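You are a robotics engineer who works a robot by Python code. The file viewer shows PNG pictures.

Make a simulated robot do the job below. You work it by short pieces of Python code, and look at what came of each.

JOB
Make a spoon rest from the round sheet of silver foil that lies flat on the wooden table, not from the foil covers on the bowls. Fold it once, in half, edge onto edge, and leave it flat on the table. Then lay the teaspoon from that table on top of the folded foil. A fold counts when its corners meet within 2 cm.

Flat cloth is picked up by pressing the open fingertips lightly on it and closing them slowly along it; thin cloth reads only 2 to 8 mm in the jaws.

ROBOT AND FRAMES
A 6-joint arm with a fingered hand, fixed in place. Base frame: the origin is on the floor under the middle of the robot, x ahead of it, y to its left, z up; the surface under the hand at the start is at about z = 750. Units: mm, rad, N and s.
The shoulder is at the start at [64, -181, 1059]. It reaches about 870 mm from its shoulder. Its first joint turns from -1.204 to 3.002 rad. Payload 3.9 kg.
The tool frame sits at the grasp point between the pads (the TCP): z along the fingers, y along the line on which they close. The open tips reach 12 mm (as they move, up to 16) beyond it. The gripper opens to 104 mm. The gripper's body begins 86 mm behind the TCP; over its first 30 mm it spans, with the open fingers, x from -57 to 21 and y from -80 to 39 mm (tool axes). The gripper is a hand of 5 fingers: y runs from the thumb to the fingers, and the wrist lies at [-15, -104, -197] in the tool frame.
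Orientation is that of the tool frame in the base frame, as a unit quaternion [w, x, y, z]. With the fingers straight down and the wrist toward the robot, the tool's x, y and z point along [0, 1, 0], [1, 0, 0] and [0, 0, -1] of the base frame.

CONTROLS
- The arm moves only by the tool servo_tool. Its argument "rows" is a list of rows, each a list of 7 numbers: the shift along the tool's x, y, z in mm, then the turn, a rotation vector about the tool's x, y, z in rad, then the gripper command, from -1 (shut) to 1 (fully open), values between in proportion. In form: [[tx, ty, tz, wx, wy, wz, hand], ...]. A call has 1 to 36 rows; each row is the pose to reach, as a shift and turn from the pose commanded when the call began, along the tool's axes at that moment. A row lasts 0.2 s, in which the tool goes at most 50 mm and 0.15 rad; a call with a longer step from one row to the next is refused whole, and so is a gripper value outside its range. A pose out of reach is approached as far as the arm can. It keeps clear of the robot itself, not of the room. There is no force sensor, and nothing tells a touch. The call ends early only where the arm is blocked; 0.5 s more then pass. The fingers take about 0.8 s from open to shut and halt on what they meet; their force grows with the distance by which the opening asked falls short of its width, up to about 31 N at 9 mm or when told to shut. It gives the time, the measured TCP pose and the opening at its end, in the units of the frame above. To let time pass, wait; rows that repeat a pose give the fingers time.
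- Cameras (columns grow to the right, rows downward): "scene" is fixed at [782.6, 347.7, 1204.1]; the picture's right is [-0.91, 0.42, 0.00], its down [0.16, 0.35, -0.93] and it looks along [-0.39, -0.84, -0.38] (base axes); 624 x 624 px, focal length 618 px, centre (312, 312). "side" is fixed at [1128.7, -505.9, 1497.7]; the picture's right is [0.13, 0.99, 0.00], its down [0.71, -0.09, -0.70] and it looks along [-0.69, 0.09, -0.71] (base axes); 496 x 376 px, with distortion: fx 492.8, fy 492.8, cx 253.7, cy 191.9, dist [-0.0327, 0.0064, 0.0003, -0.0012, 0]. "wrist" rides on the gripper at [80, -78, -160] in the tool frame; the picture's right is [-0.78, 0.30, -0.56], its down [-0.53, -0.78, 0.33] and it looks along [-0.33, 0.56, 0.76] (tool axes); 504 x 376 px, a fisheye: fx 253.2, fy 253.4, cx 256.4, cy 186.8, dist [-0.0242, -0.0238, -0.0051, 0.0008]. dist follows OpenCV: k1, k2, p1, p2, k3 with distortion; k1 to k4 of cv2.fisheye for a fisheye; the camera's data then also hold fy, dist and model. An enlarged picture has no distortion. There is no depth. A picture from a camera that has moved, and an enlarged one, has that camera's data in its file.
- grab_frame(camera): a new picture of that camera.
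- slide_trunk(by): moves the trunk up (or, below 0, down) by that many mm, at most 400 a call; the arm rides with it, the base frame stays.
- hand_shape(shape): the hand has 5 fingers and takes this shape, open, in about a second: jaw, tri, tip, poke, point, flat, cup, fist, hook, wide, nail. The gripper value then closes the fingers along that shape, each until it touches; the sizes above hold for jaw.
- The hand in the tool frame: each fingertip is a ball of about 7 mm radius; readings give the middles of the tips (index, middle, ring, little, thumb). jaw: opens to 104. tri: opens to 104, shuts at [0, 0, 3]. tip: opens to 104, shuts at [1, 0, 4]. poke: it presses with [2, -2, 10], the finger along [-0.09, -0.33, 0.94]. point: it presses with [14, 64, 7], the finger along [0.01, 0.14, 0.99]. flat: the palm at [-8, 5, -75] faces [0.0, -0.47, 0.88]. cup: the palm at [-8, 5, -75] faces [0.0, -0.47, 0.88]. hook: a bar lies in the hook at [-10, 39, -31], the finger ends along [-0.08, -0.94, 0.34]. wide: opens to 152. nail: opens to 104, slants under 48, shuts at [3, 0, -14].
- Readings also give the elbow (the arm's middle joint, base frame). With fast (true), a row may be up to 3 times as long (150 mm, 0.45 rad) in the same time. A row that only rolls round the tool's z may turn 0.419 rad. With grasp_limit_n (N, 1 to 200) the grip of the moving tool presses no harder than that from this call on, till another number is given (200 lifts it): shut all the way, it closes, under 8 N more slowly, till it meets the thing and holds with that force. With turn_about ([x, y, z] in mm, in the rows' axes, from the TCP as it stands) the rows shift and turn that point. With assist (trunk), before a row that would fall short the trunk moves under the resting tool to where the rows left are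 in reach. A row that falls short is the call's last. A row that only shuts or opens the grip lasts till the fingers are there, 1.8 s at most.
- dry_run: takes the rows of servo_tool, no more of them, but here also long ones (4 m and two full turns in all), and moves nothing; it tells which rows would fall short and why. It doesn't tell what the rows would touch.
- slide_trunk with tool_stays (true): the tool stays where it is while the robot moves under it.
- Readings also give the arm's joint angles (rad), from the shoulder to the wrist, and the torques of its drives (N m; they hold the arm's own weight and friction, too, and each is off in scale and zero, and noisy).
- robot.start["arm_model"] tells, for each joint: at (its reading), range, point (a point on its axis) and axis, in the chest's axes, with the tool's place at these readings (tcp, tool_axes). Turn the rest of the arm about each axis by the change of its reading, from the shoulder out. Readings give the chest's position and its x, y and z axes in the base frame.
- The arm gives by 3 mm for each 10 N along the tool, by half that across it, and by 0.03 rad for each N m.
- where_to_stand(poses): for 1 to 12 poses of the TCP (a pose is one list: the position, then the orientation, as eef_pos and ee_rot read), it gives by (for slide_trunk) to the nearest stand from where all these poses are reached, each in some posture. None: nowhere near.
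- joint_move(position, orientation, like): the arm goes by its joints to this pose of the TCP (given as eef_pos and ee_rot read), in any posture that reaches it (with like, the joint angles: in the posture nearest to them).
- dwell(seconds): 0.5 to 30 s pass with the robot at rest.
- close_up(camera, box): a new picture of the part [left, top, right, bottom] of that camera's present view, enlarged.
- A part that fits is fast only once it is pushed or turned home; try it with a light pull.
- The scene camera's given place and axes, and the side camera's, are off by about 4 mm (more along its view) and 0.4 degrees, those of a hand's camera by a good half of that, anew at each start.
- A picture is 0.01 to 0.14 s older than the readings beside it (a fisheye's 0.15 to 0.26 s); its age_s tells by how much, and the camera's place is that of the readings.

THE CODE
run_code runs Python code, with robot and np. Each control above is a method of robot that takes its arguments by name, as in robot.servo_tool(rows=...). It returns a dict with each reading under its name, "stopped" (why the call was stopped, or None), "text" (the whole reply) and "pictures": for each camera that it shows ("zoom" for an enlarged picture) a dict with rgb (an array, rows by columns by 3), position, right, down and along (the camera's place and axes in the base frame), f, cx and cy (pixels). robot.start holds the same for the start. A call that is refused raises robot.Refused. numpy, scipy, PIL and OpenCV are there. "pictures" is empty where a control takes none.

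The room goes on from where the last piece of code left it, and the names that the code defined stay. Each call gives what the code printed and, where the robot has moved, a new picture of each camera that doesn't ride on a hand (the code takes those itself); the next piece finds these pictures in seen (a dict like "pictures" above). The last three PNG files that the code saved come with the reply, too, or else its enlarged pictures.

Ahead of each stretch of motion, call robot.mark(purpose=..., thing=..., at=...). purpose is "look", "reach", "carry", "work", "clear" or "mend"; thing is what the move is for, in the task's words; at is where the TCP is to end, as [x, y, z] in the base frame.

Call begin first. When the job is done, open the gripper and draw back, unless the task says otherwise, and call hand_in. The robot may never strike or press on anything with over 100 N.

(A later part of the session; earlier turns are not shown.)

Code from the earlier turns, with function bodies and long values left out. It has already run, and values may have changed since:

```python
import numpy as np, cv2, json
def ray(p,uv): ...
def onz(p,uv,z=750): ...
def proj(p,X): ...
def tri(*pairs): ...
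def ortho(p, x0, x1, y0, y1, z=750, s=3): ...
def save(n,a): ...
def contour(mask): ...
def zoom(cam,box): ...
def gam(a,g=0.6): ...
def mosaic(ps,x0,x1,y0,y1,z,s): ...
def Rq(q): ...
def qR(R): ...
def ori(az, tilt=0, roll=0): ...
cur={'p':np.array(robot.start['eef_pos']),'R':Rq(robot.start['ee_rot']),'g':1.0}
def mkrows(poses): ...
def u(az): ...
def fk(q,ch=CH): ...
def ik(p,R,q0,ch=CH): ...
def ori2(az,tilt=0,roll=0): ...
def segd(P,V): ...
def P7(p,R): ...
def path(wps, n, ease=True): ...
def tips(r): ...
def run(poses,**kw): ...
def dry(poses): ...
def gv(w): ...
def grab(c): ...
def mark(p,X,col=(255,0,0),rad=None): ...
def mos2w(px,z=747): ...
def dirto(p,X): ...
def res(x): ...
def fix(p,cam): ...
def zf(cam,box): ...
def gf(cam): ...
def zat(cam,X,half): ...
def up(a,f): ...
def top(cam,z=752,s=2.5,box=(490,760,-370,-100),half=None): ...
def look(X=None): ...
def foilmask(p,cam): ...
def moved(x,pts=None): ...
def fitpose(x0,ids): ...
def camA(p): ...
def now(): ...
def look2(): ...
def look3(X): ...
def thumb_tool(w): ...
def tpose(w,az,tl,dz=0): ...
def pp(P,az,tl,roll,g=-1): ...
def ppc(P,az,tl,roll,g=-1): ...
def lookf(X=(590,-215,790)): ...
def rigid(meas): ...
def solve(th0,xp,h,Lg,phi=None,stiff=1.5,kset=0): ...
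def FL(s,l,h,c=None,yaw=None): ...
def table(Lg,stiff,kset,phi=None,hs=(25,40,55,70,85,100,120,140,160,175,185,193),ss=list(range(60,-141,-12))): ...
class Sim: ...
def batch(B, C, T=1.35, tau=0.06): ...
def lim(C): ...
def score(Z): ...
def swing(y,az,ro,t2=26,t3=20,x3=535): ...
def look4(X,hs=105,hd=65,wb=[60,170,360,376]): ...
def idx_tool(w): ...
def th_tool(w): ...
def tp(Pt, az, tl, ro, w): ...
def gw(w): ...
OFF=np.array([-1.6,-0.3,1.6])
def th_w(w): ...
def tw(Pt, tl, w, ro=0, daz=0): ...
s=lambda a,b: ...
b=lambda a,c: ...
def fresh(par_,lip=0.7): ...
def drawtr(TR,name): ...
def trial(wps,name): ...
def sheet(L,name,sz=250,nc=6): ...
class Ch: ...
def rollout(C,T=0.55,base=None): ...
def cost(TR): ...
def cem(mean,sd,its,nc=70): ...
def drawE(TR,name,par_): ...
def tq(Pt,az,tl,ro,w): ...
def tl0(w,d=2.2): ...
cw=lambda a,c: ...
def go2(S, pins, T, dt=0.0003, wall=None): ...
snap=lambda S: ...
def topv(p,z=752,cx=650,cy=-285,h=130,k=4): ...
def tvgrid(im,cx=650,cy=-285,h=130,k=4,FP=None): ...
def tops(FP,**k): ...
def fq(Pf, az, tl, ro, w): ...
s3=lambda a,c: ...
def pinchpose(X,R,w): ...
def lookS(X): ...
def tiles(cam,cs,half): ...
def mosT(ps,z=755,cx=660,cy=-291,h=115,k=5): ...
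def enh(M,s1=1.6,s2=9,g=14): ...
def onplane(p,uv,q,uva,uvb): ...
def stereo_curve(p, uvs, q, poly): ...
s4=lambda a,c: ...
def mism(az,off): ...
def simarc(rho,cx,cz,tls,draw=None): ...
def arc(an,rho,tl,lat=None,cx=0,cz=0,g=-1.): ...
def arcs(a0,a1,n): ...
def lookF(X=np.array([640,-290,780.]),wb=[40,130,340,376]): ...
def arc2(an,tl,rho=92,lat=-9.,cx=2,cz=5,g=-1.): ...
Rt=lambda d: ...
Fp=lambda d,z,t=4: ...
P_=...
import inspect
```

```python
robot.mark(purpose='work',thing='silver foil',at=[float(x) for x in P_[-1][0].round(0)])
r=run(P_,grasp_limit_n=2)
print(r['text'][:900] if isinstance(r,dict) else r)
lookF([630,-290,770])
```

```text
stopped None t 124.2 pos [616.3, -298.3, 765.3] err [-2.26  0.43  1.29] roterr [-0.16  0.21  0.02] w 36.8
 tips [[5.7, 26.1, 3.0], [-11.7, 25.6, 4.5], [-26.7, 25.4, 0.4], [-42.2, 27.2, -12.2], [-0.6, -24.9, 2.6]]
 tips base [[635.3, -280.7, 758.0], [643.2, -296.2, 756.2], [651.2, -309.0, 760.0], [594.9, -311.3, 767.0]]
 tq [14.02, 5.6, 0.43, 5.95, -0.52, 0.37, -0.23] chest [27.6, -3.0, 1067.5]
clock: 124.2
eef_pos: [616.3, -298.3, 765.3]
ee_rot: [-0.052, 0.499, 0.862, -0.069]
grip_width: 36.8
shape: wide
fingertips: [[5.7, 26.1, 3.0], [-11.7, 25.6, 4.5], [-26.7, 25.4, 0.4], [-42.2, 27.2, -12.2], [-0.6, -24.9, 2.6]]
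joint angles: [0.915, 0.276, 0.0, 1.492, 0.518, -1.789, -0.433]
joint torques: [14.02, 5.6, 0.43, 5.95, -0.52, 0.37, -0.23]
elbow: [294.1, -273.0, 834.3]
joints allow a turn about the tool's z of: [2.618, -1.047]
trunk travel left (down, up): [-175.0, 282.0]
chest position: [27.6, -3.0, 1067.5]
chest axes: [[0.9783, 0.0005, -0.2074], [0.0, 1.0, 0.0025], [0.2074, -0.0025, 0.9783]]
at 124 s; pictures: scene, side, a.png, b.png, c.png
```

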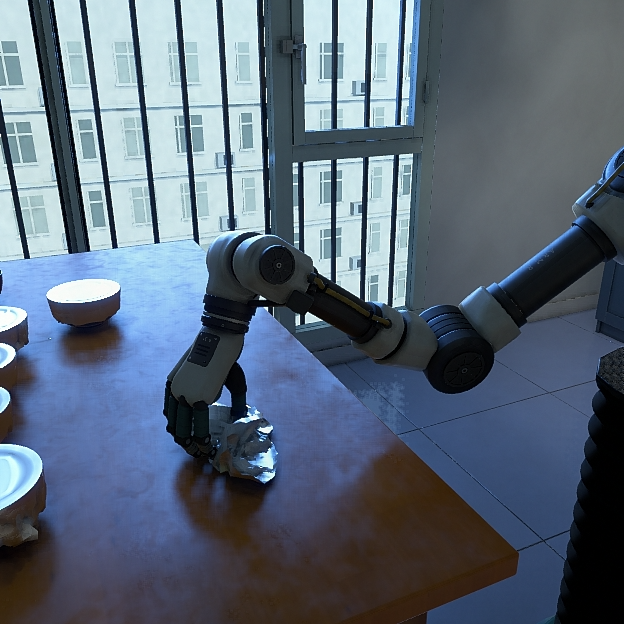

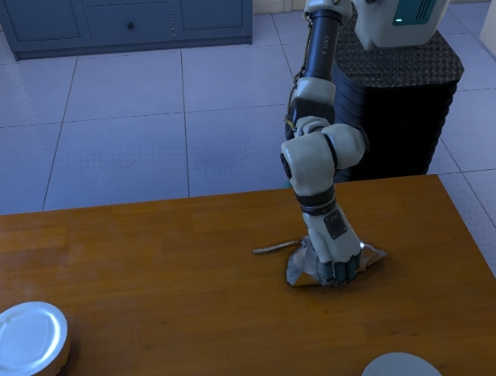

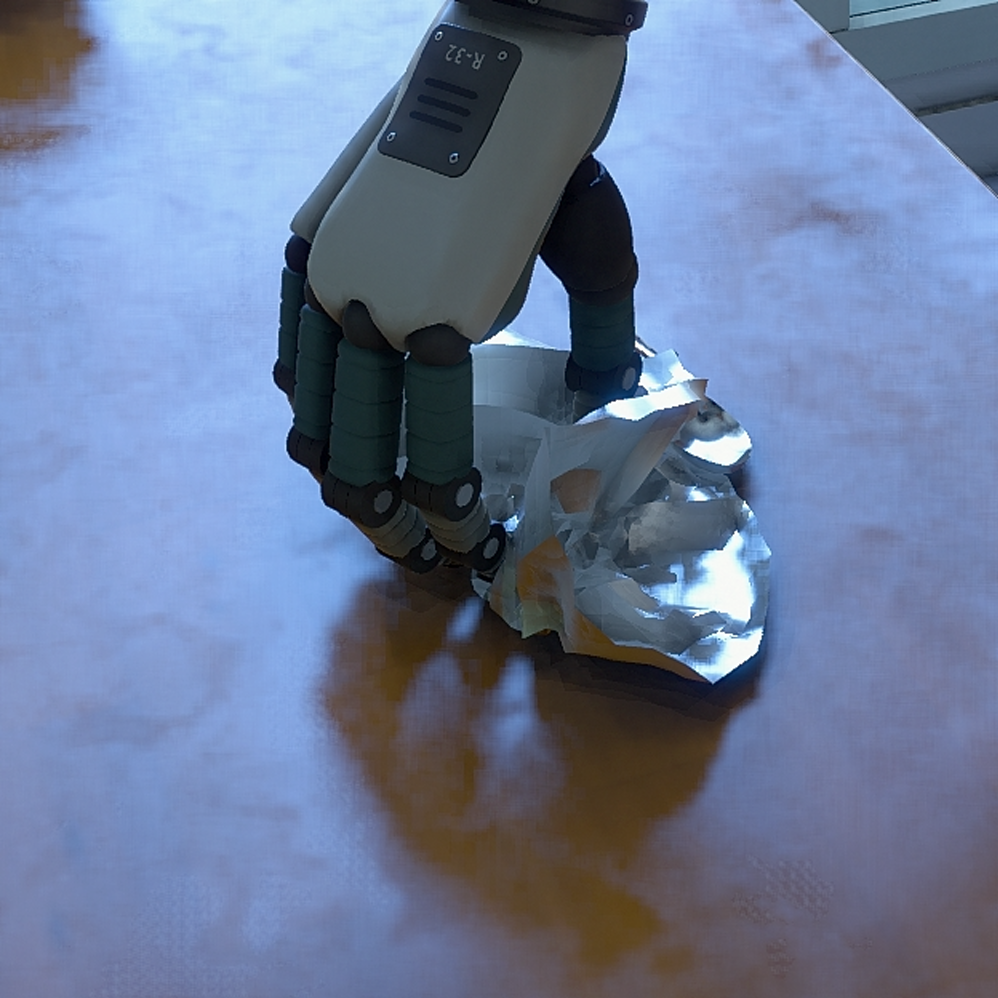

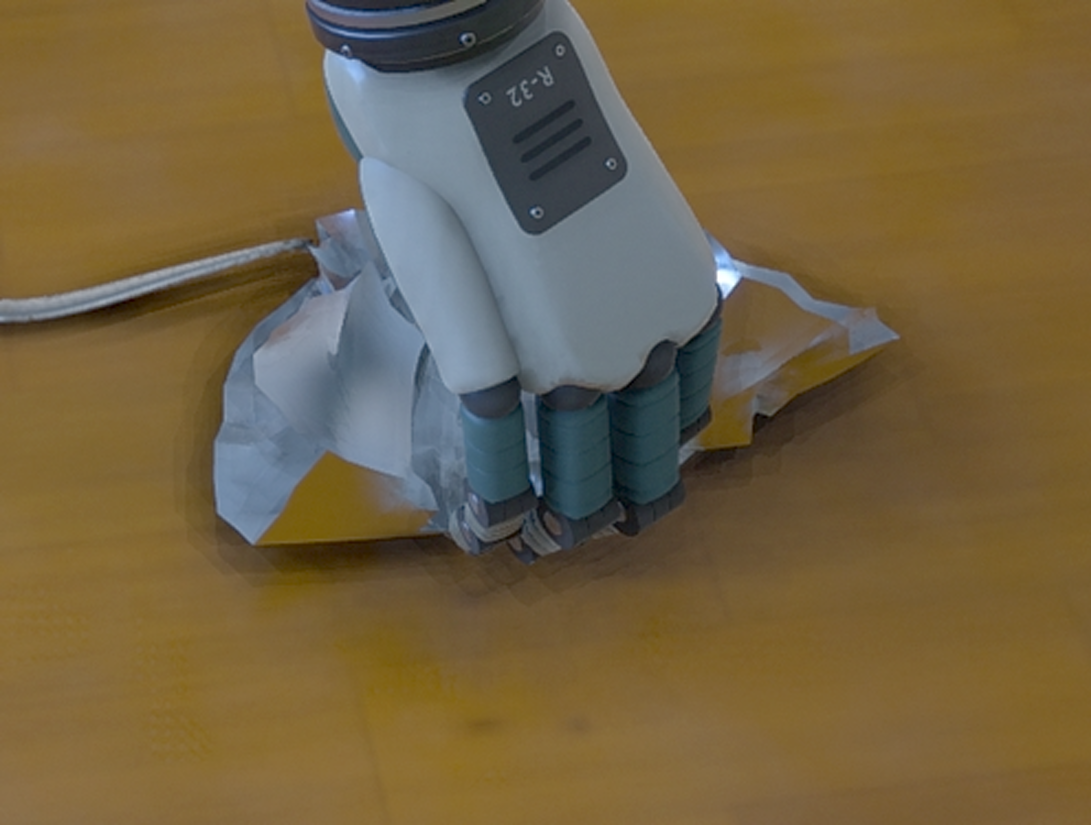

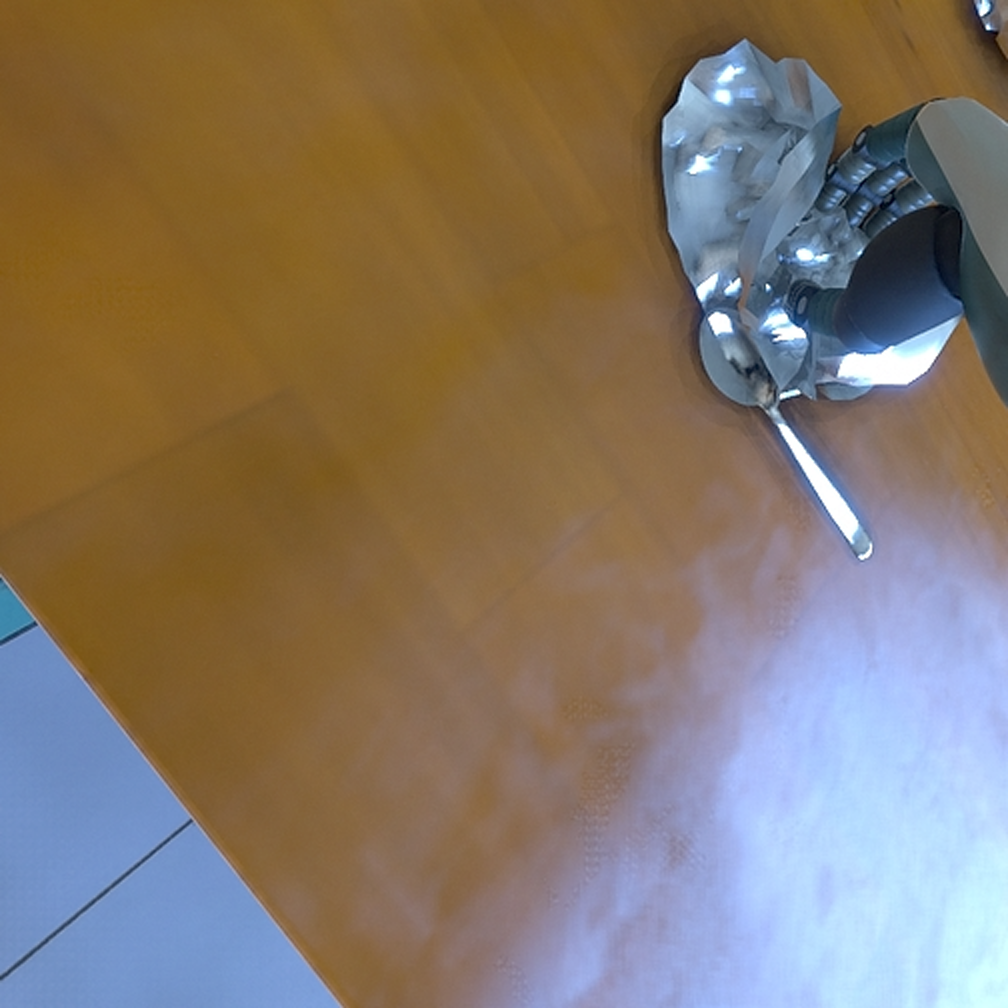

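```python
FP=lookF([620,-290,770],wb=[300,0,504,230])
print(type(FP))
print(b.__doc__, b(255,545), b(900,338), s(710,683))
```

```text
<class 'tuple'>
None [159.38 340.62] [562.5  211.25] [322.73 310.45]
at 124 s; pictures: a.png, b.png, c.png
```

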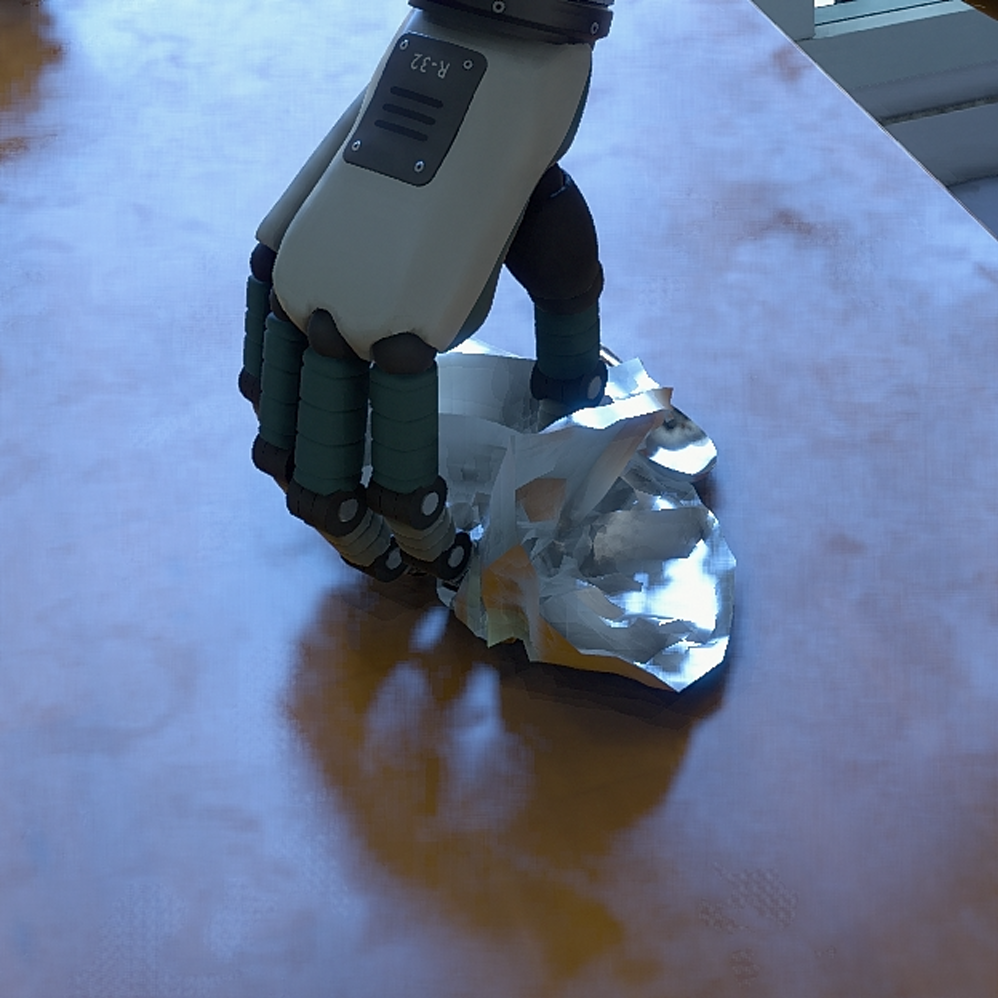

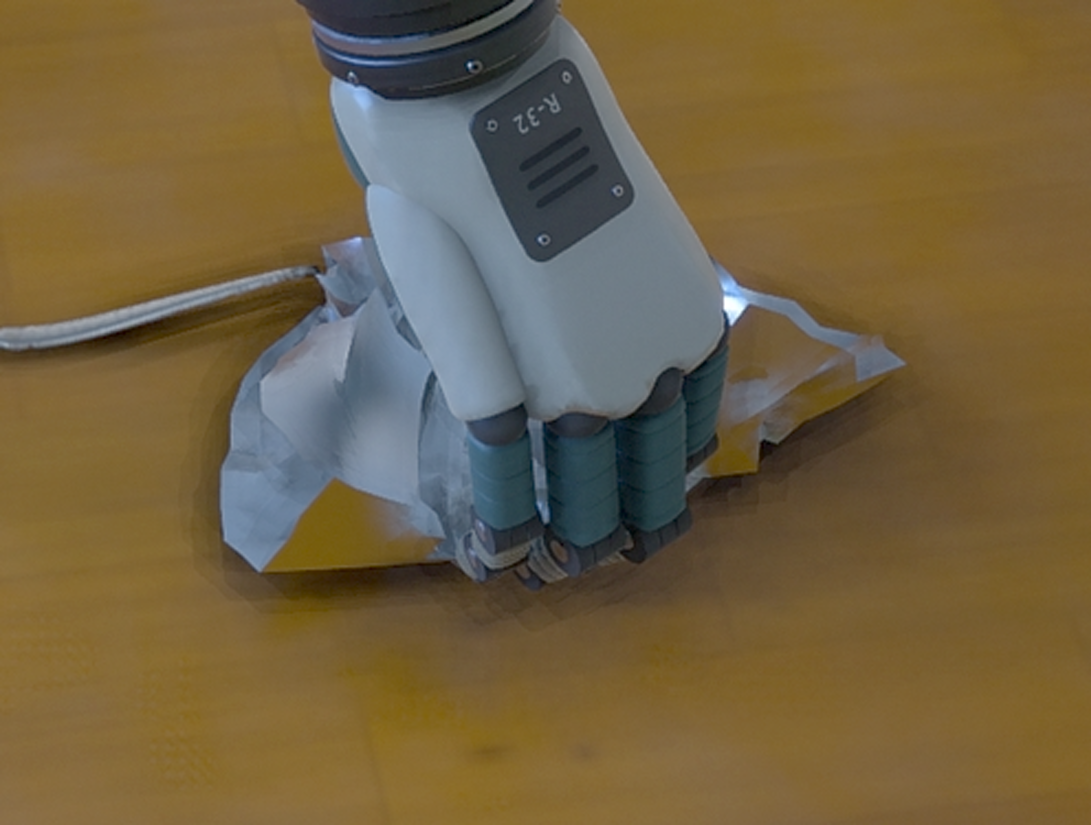

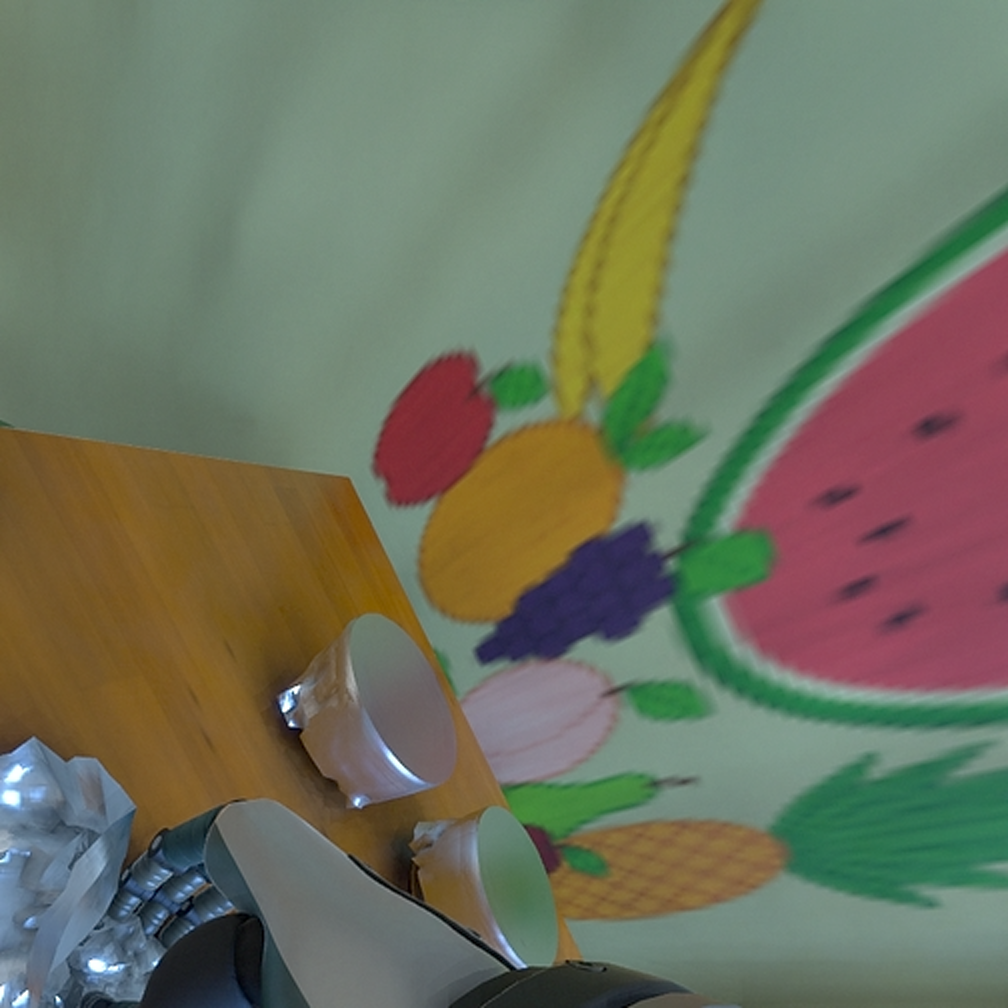

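```python
FP=lookF([620,-290,770],wb=[210,190,370,350])
Zs,Zb,Zw=FP if len(FP)==3 else (None,)*3
print([ (x['rgb'].shape, np.round(x['position'])) for x in FP])
```

```text
[((624, 624, 3), array([ 788.,  351., 1207.])), ((375, 496, 3), array([1128., -505., 1496.])), ((504, 504, 3), array([ 536., -258.,  937.]))]
at 124 s; pictures: a.png, b.png, c.png
```

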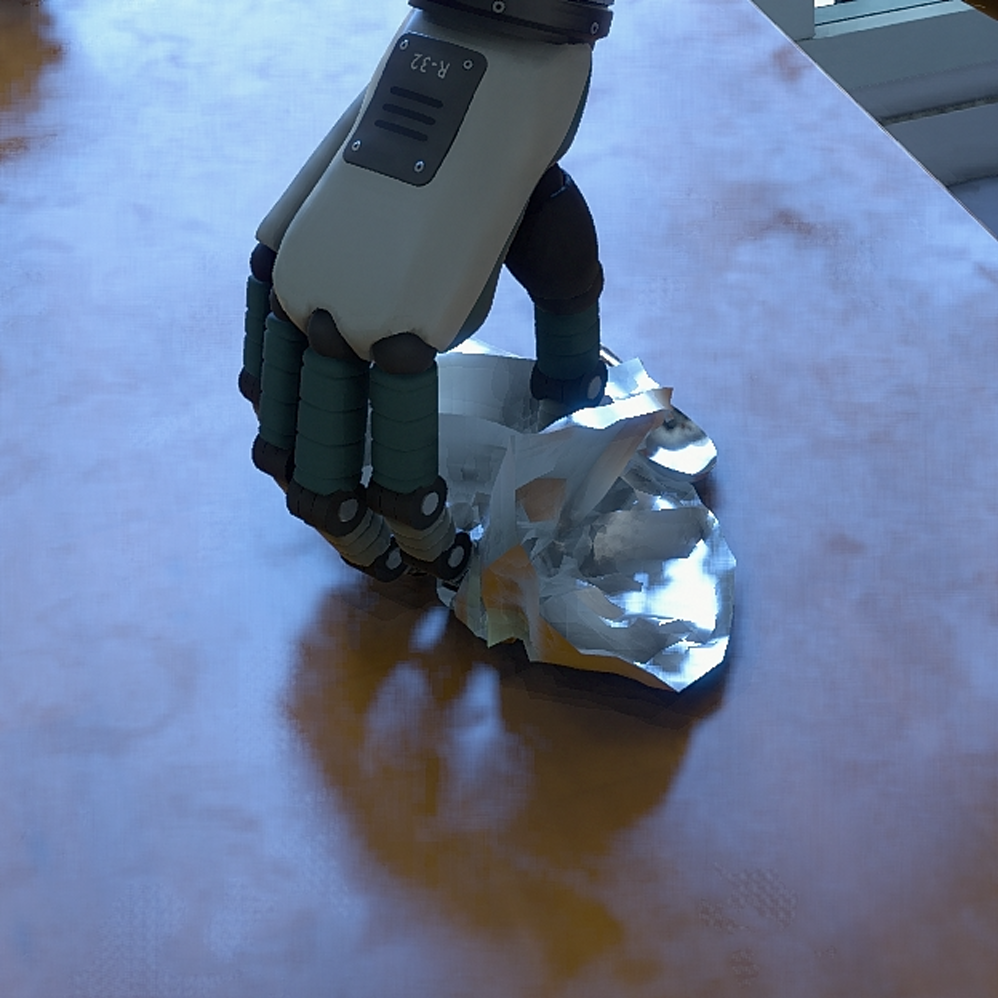

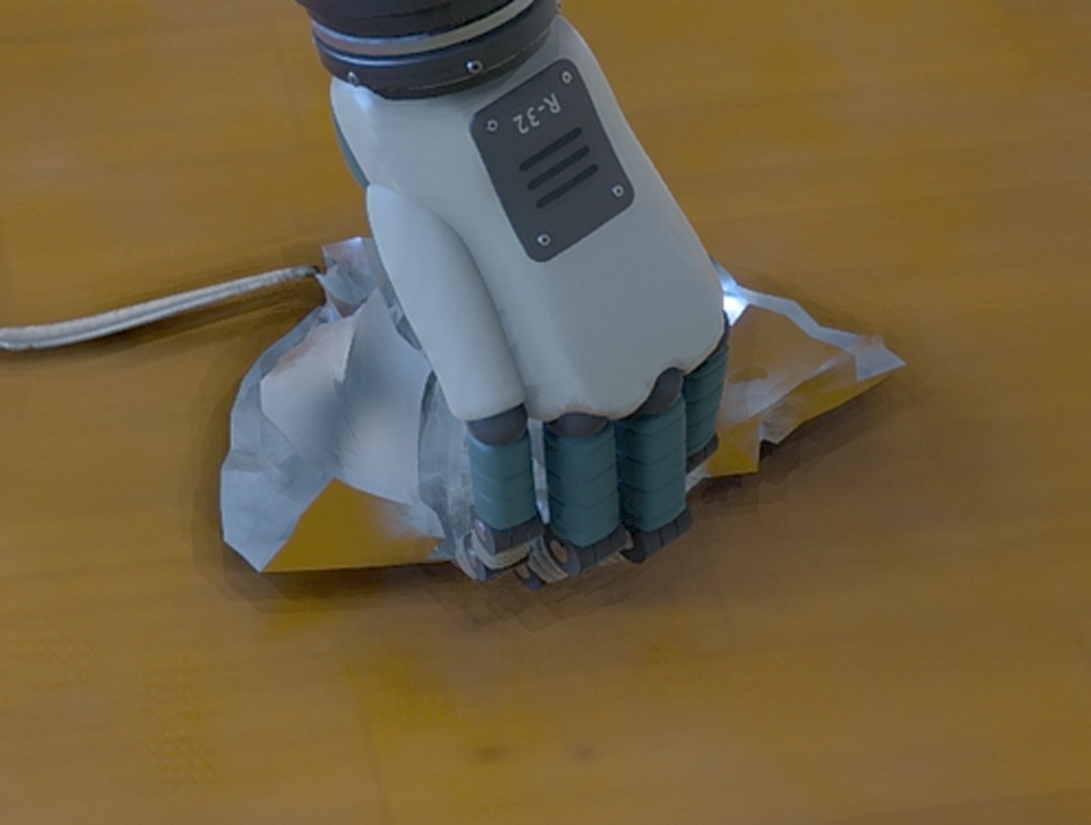

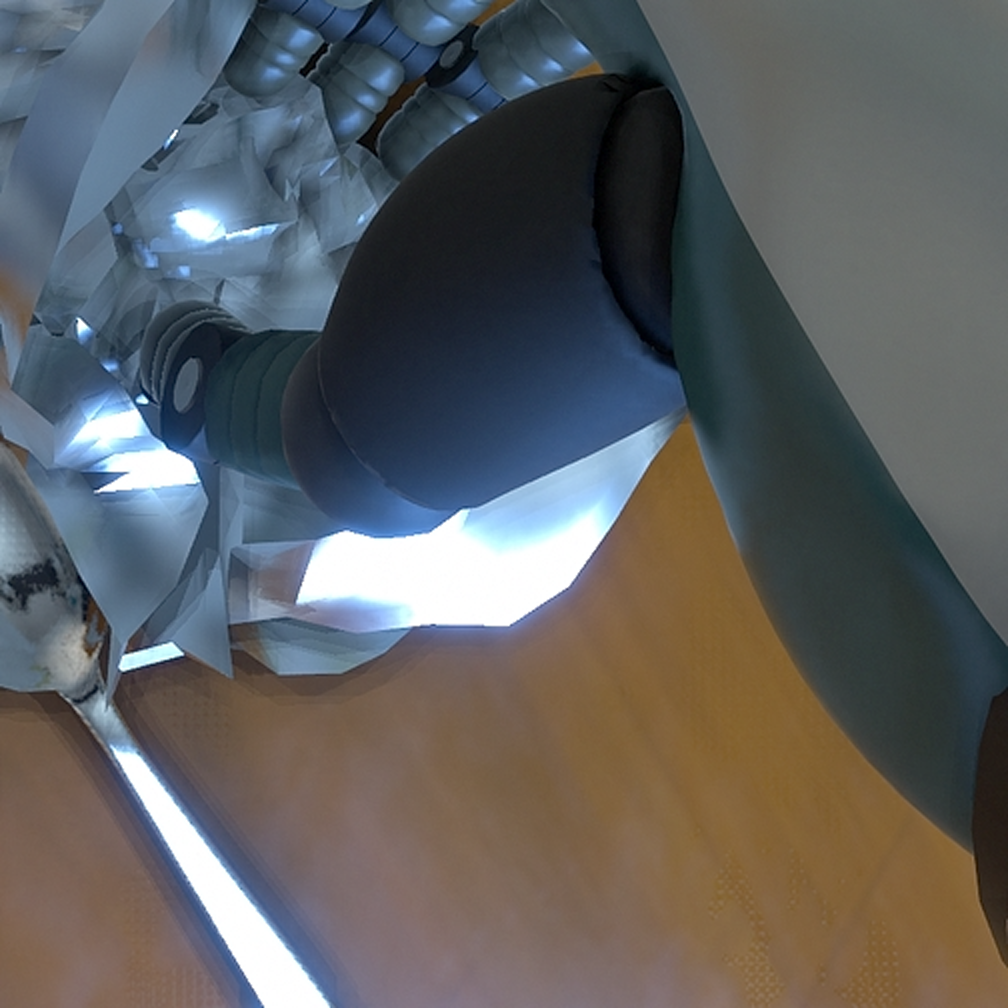

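```python
Zs,Zb,Zw=FP
def sp(x,y,z=753): return onz(Zb,s(x,y),z).round(1)
for p in [(262,573),(430,560),(455,562),(700,478),(758,472),(775,443),(905,364),(225,540),(220,470),(240,385),(320,312),(795,300),(725,275)]:
    print(p, sp(*p))
print(tri((Zs,b(680,692)),(Zb,s(905,364))))
print(tri((Zs,b(490,645)),(Zb,s(758,472))))
print(tri((Zs,b(530,660)),(Zb,s(775,443))))
FP=lookF([620,-290,770],wb=[190,140,350,300]); Zs,Zb,Zw=FP
tops(FP,cx=620,cy=-290,z=754)
```

```text
(262, 573) [[ 649.  -371.5  753. ]]
(430, 560) [[ 650.9 -326.9  753. ]]
(455, 562) [[ 652.3 -320.5  753. ]]
(700, 478) [[ 635.  -249.2  753. ]]
(758, 472) [[ 635.2 -233.2  753. ]]
(775, 443) [[ 626.6 -225.9  753. ]]
(905, 364) [[ 605.6 -182.4  753. ]]
(225, 540) [[ 637.5 -379.3  753. ]]
(220, 470) [[ 615.3 -376.6  753. ]]
(240, 385) [[ 588.1 -366.1  753. ]]
(320, 312) [[ 566.2 -339.2  753. ]]
(795, 300) [[ 579.8 -205.9  753. ]]
(725, 275) [[ 568.5 -222.9  753. ]]
(array([ 608.08, -187.66,  766.19]), [5.576845574674021, 5.576845574674012])
(array([ 640.56, -236.59,  762.29]), [0.6579427650058228, 0.6579427650058848])
(array([ 631.52, -228.69,  760.46]), [0.07036034157804266, 0.07036034157803263])
Traceback (most recent call last):
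  File "code139", line 9, in <module>
    tops(FP,cx=620,cy=-290,z=754)
    ~~~~^^^^^^^^^^^^^^^^^^^^^^^^^
  File "code97", line 4, in tops
    for nm_,p_ in(('a.png',Zs),('b.png',Zb),('c.png',Zw)): Image.fromarray(tvgrid(topv(p_,**k),FP=FP,**{a:v for a,v in k.items() if a!='z'})).save(nm_)
                                                                           ~~~~~~^^^^^^^^^^^^^^^^^^^^^^^^^^^^^^^^^^^^^^^^^^^^^^^^^^^^^^^^^^^
  File "code95", line 10, in tvgrid
    Q=moved(FP)
  File "code22", line 13, in moved
    c,s=np.cos(np.radians(x[2])),np.sin(np.radians(x[2]));Q=pts.copy();Q[:,:2]=(pts[:,:2]-C0)@np.array([[c,s],[-s,c]])+C0+x[:2];return Q
               ~~~~~~~~~~^^^^^^
TypeError: loop of ufunc does not support argument 0 of type dict which has no callable radians method
at 124 s; pictures: a.png, b.png, c.png
```

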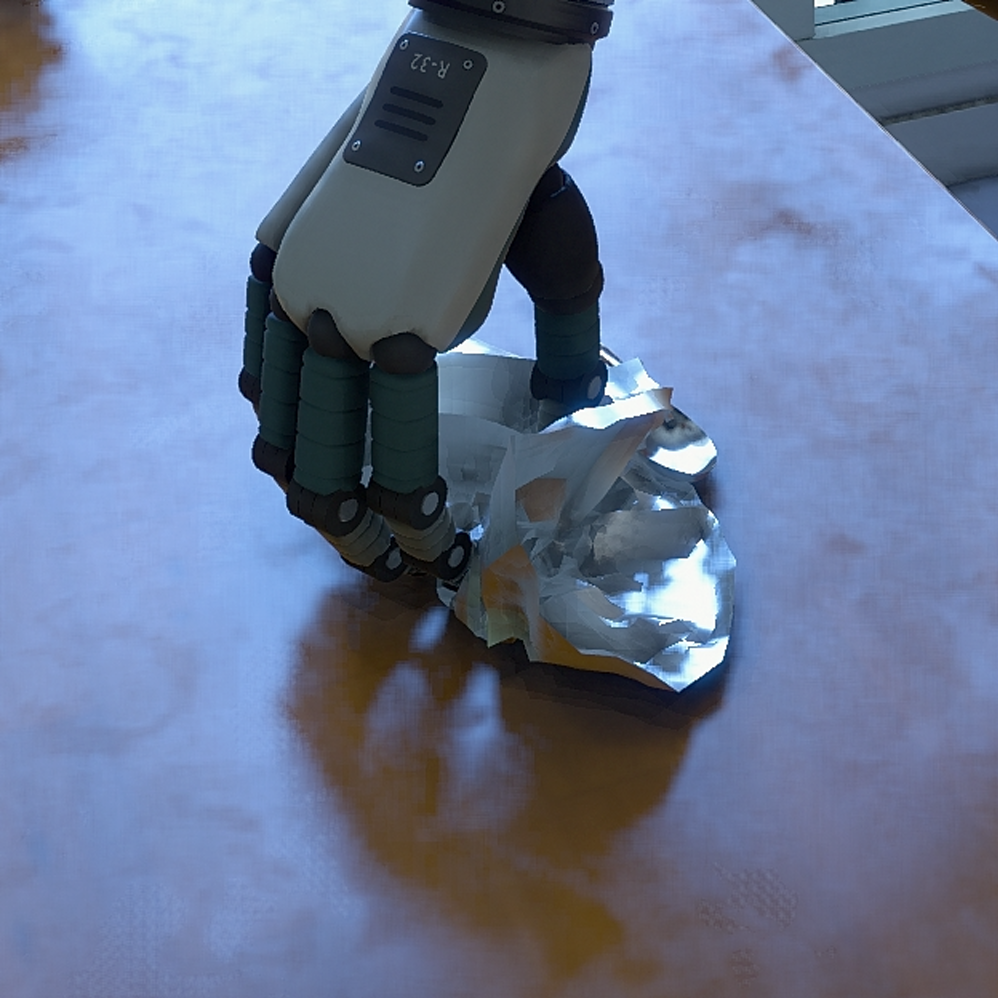

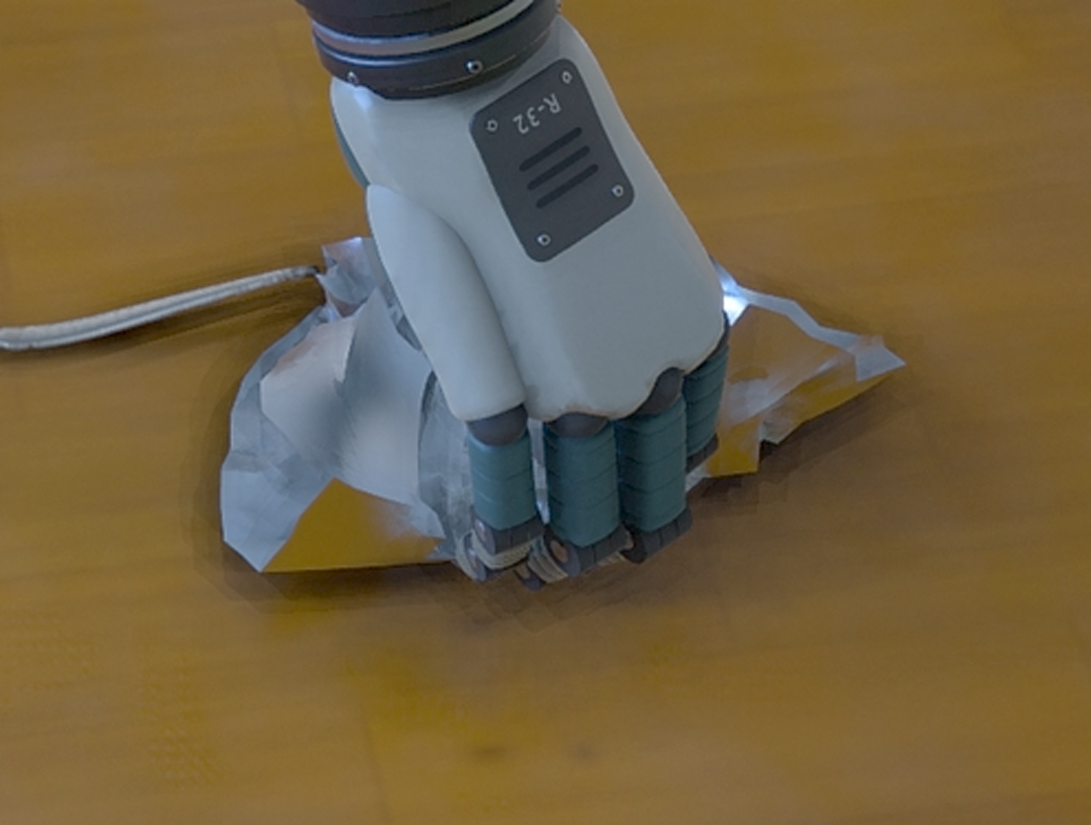

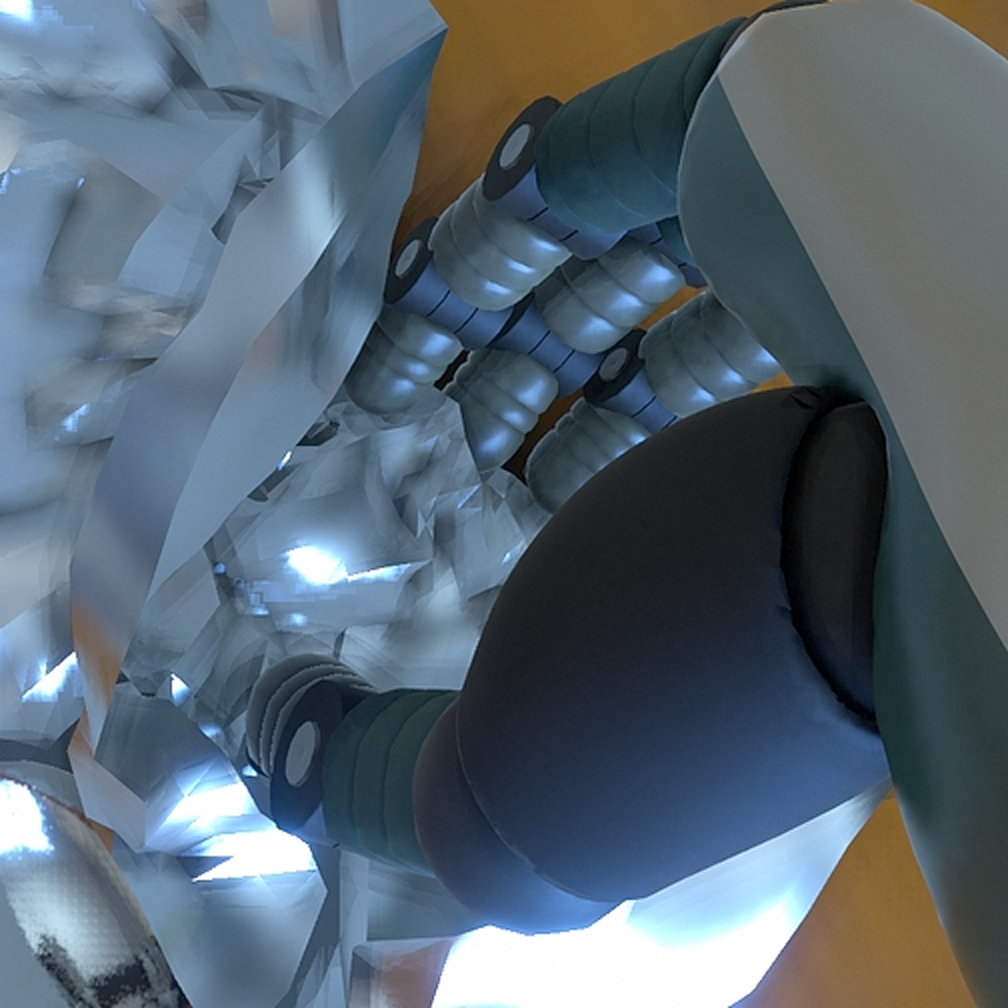

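```python
from PIL import Image
def sv(nm,p,k): Image.fromarray(p['rgb']).resize((int(p['rgb'].shape[1]*k),int(p['rgb'].shape[0]*k)),Image.LANCZOS).save(nm)
Zw2=zf('wrist',[170,230,270,330]); sv('c.png',Zw2,2)
Zs2=zat('scene',np.array([570,-310,765.]),45); sv('a.png',Zs2,1.6)
Zw3=zf('wrist',[150,130,310,290]); sv('b.png',Zw3,2)
```

```text
at 124 s; pictures: c.png, a.png, b.png
```

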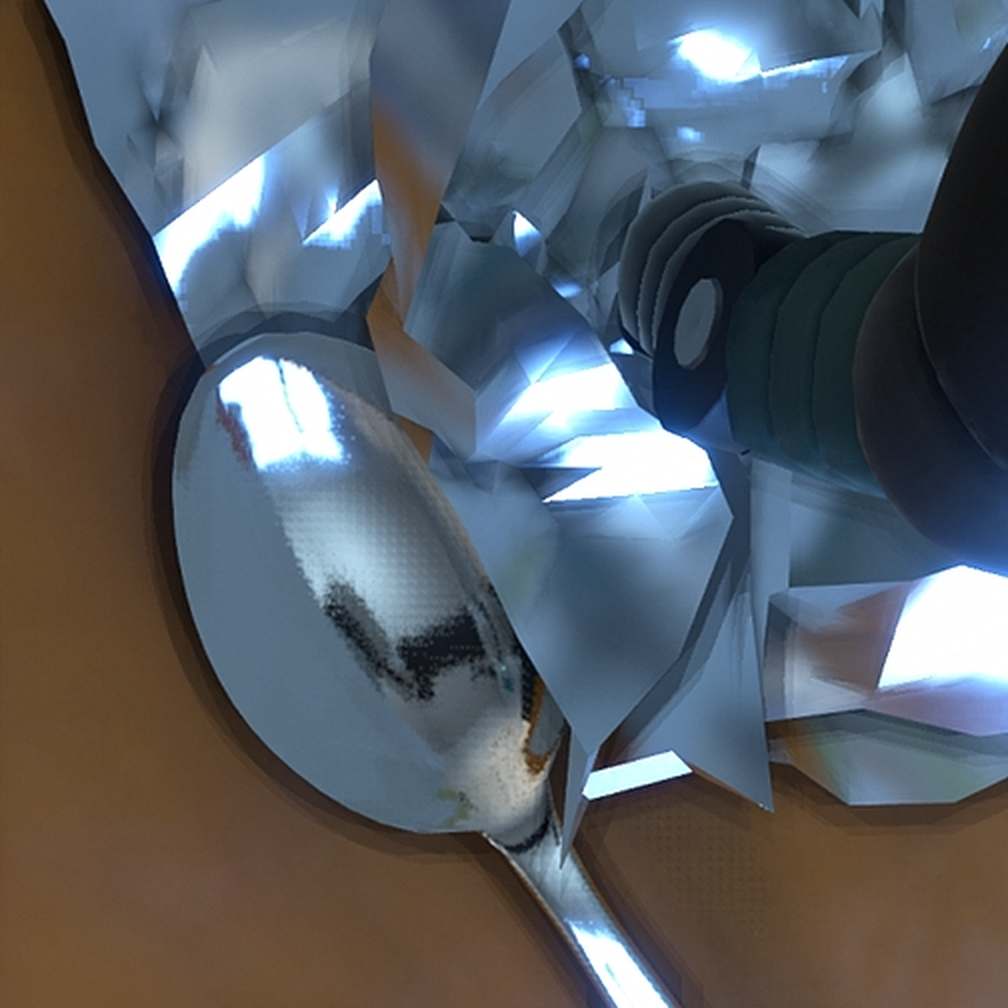

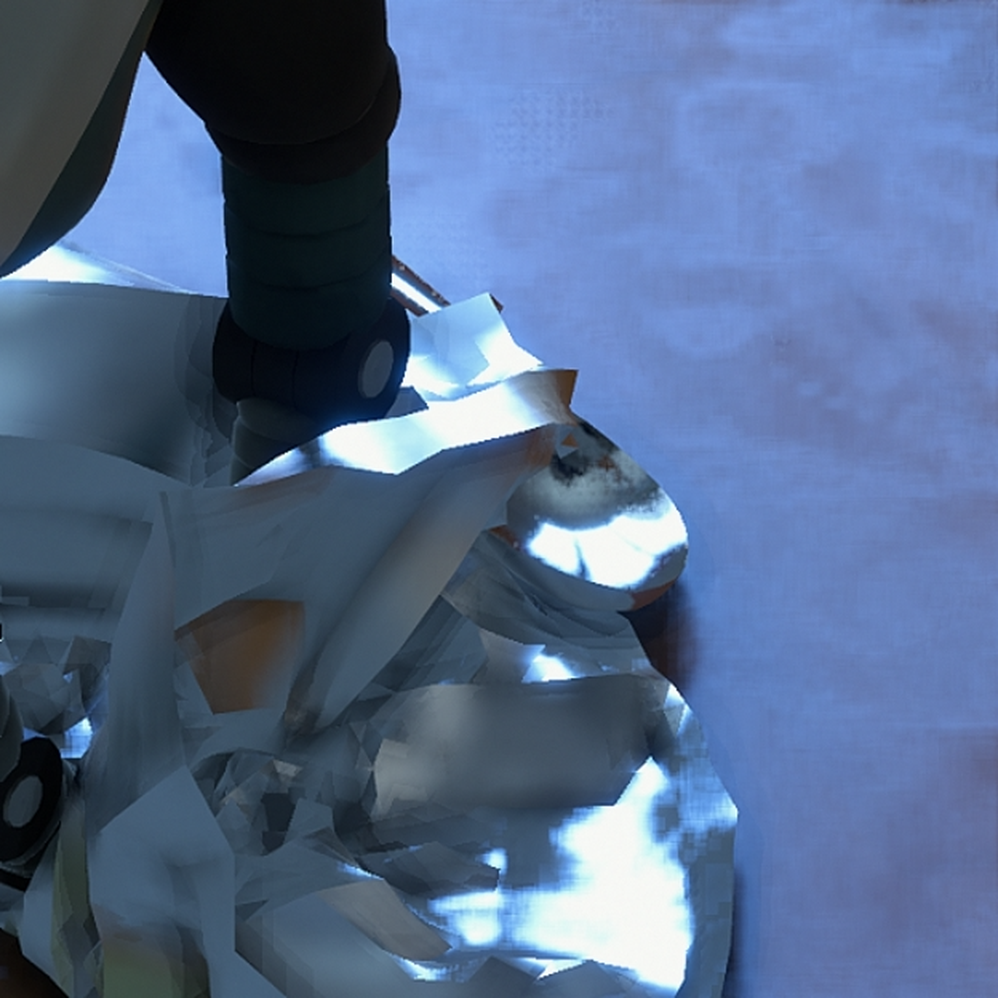

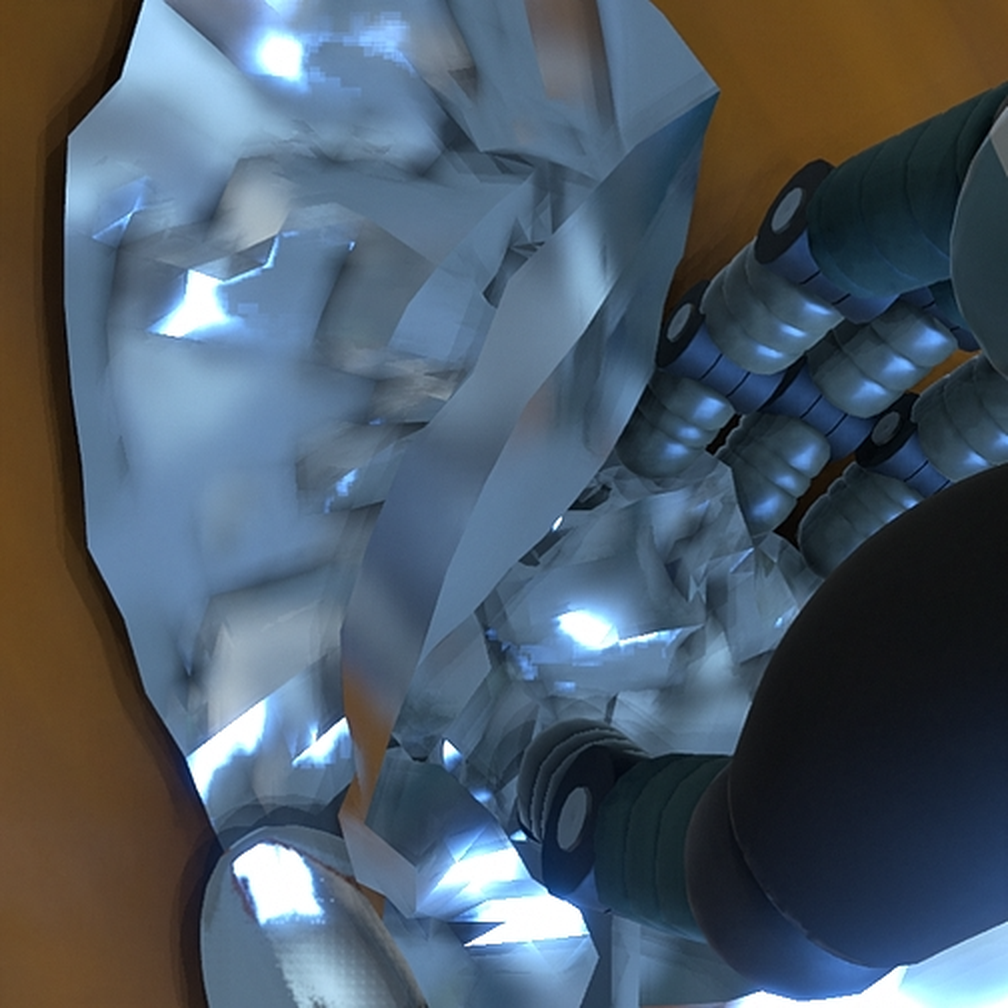

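```python
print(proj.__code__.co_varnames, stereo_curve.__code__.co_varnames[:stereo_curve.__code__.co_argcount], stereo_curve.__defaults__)
Zs3=zat('scene',np.array([610,-250,780.]),75); Zb3=zat('side',np.array([610,-240,780.]),75); Zw3=zf('wrist',[160,110,300,250])
def epi(P0,uv,k0,zs=(755,765,775,785,795,805,815,825,835)):
    return [np.ravel(onz(P0,np.array(uv)/k0,z)) for z in zs]
from PIL import ImageDraw
def up(p,k): return Image.fromarray(p['rgb']).resize((int(p['rgb'].shape[1]*k),int(p['rgb'].shape[0]*k)),Image.LANCZOS)
up(Zs3,1.6).save('a.png'); up(Zb3,2.2).save('b.png'); up(Zw3,2).save('c.png')
```

```text
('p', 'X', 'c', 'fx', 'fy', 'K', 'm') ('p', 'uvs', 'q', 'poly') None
at 124 s; pictures: a.png, b.png, c.png
```

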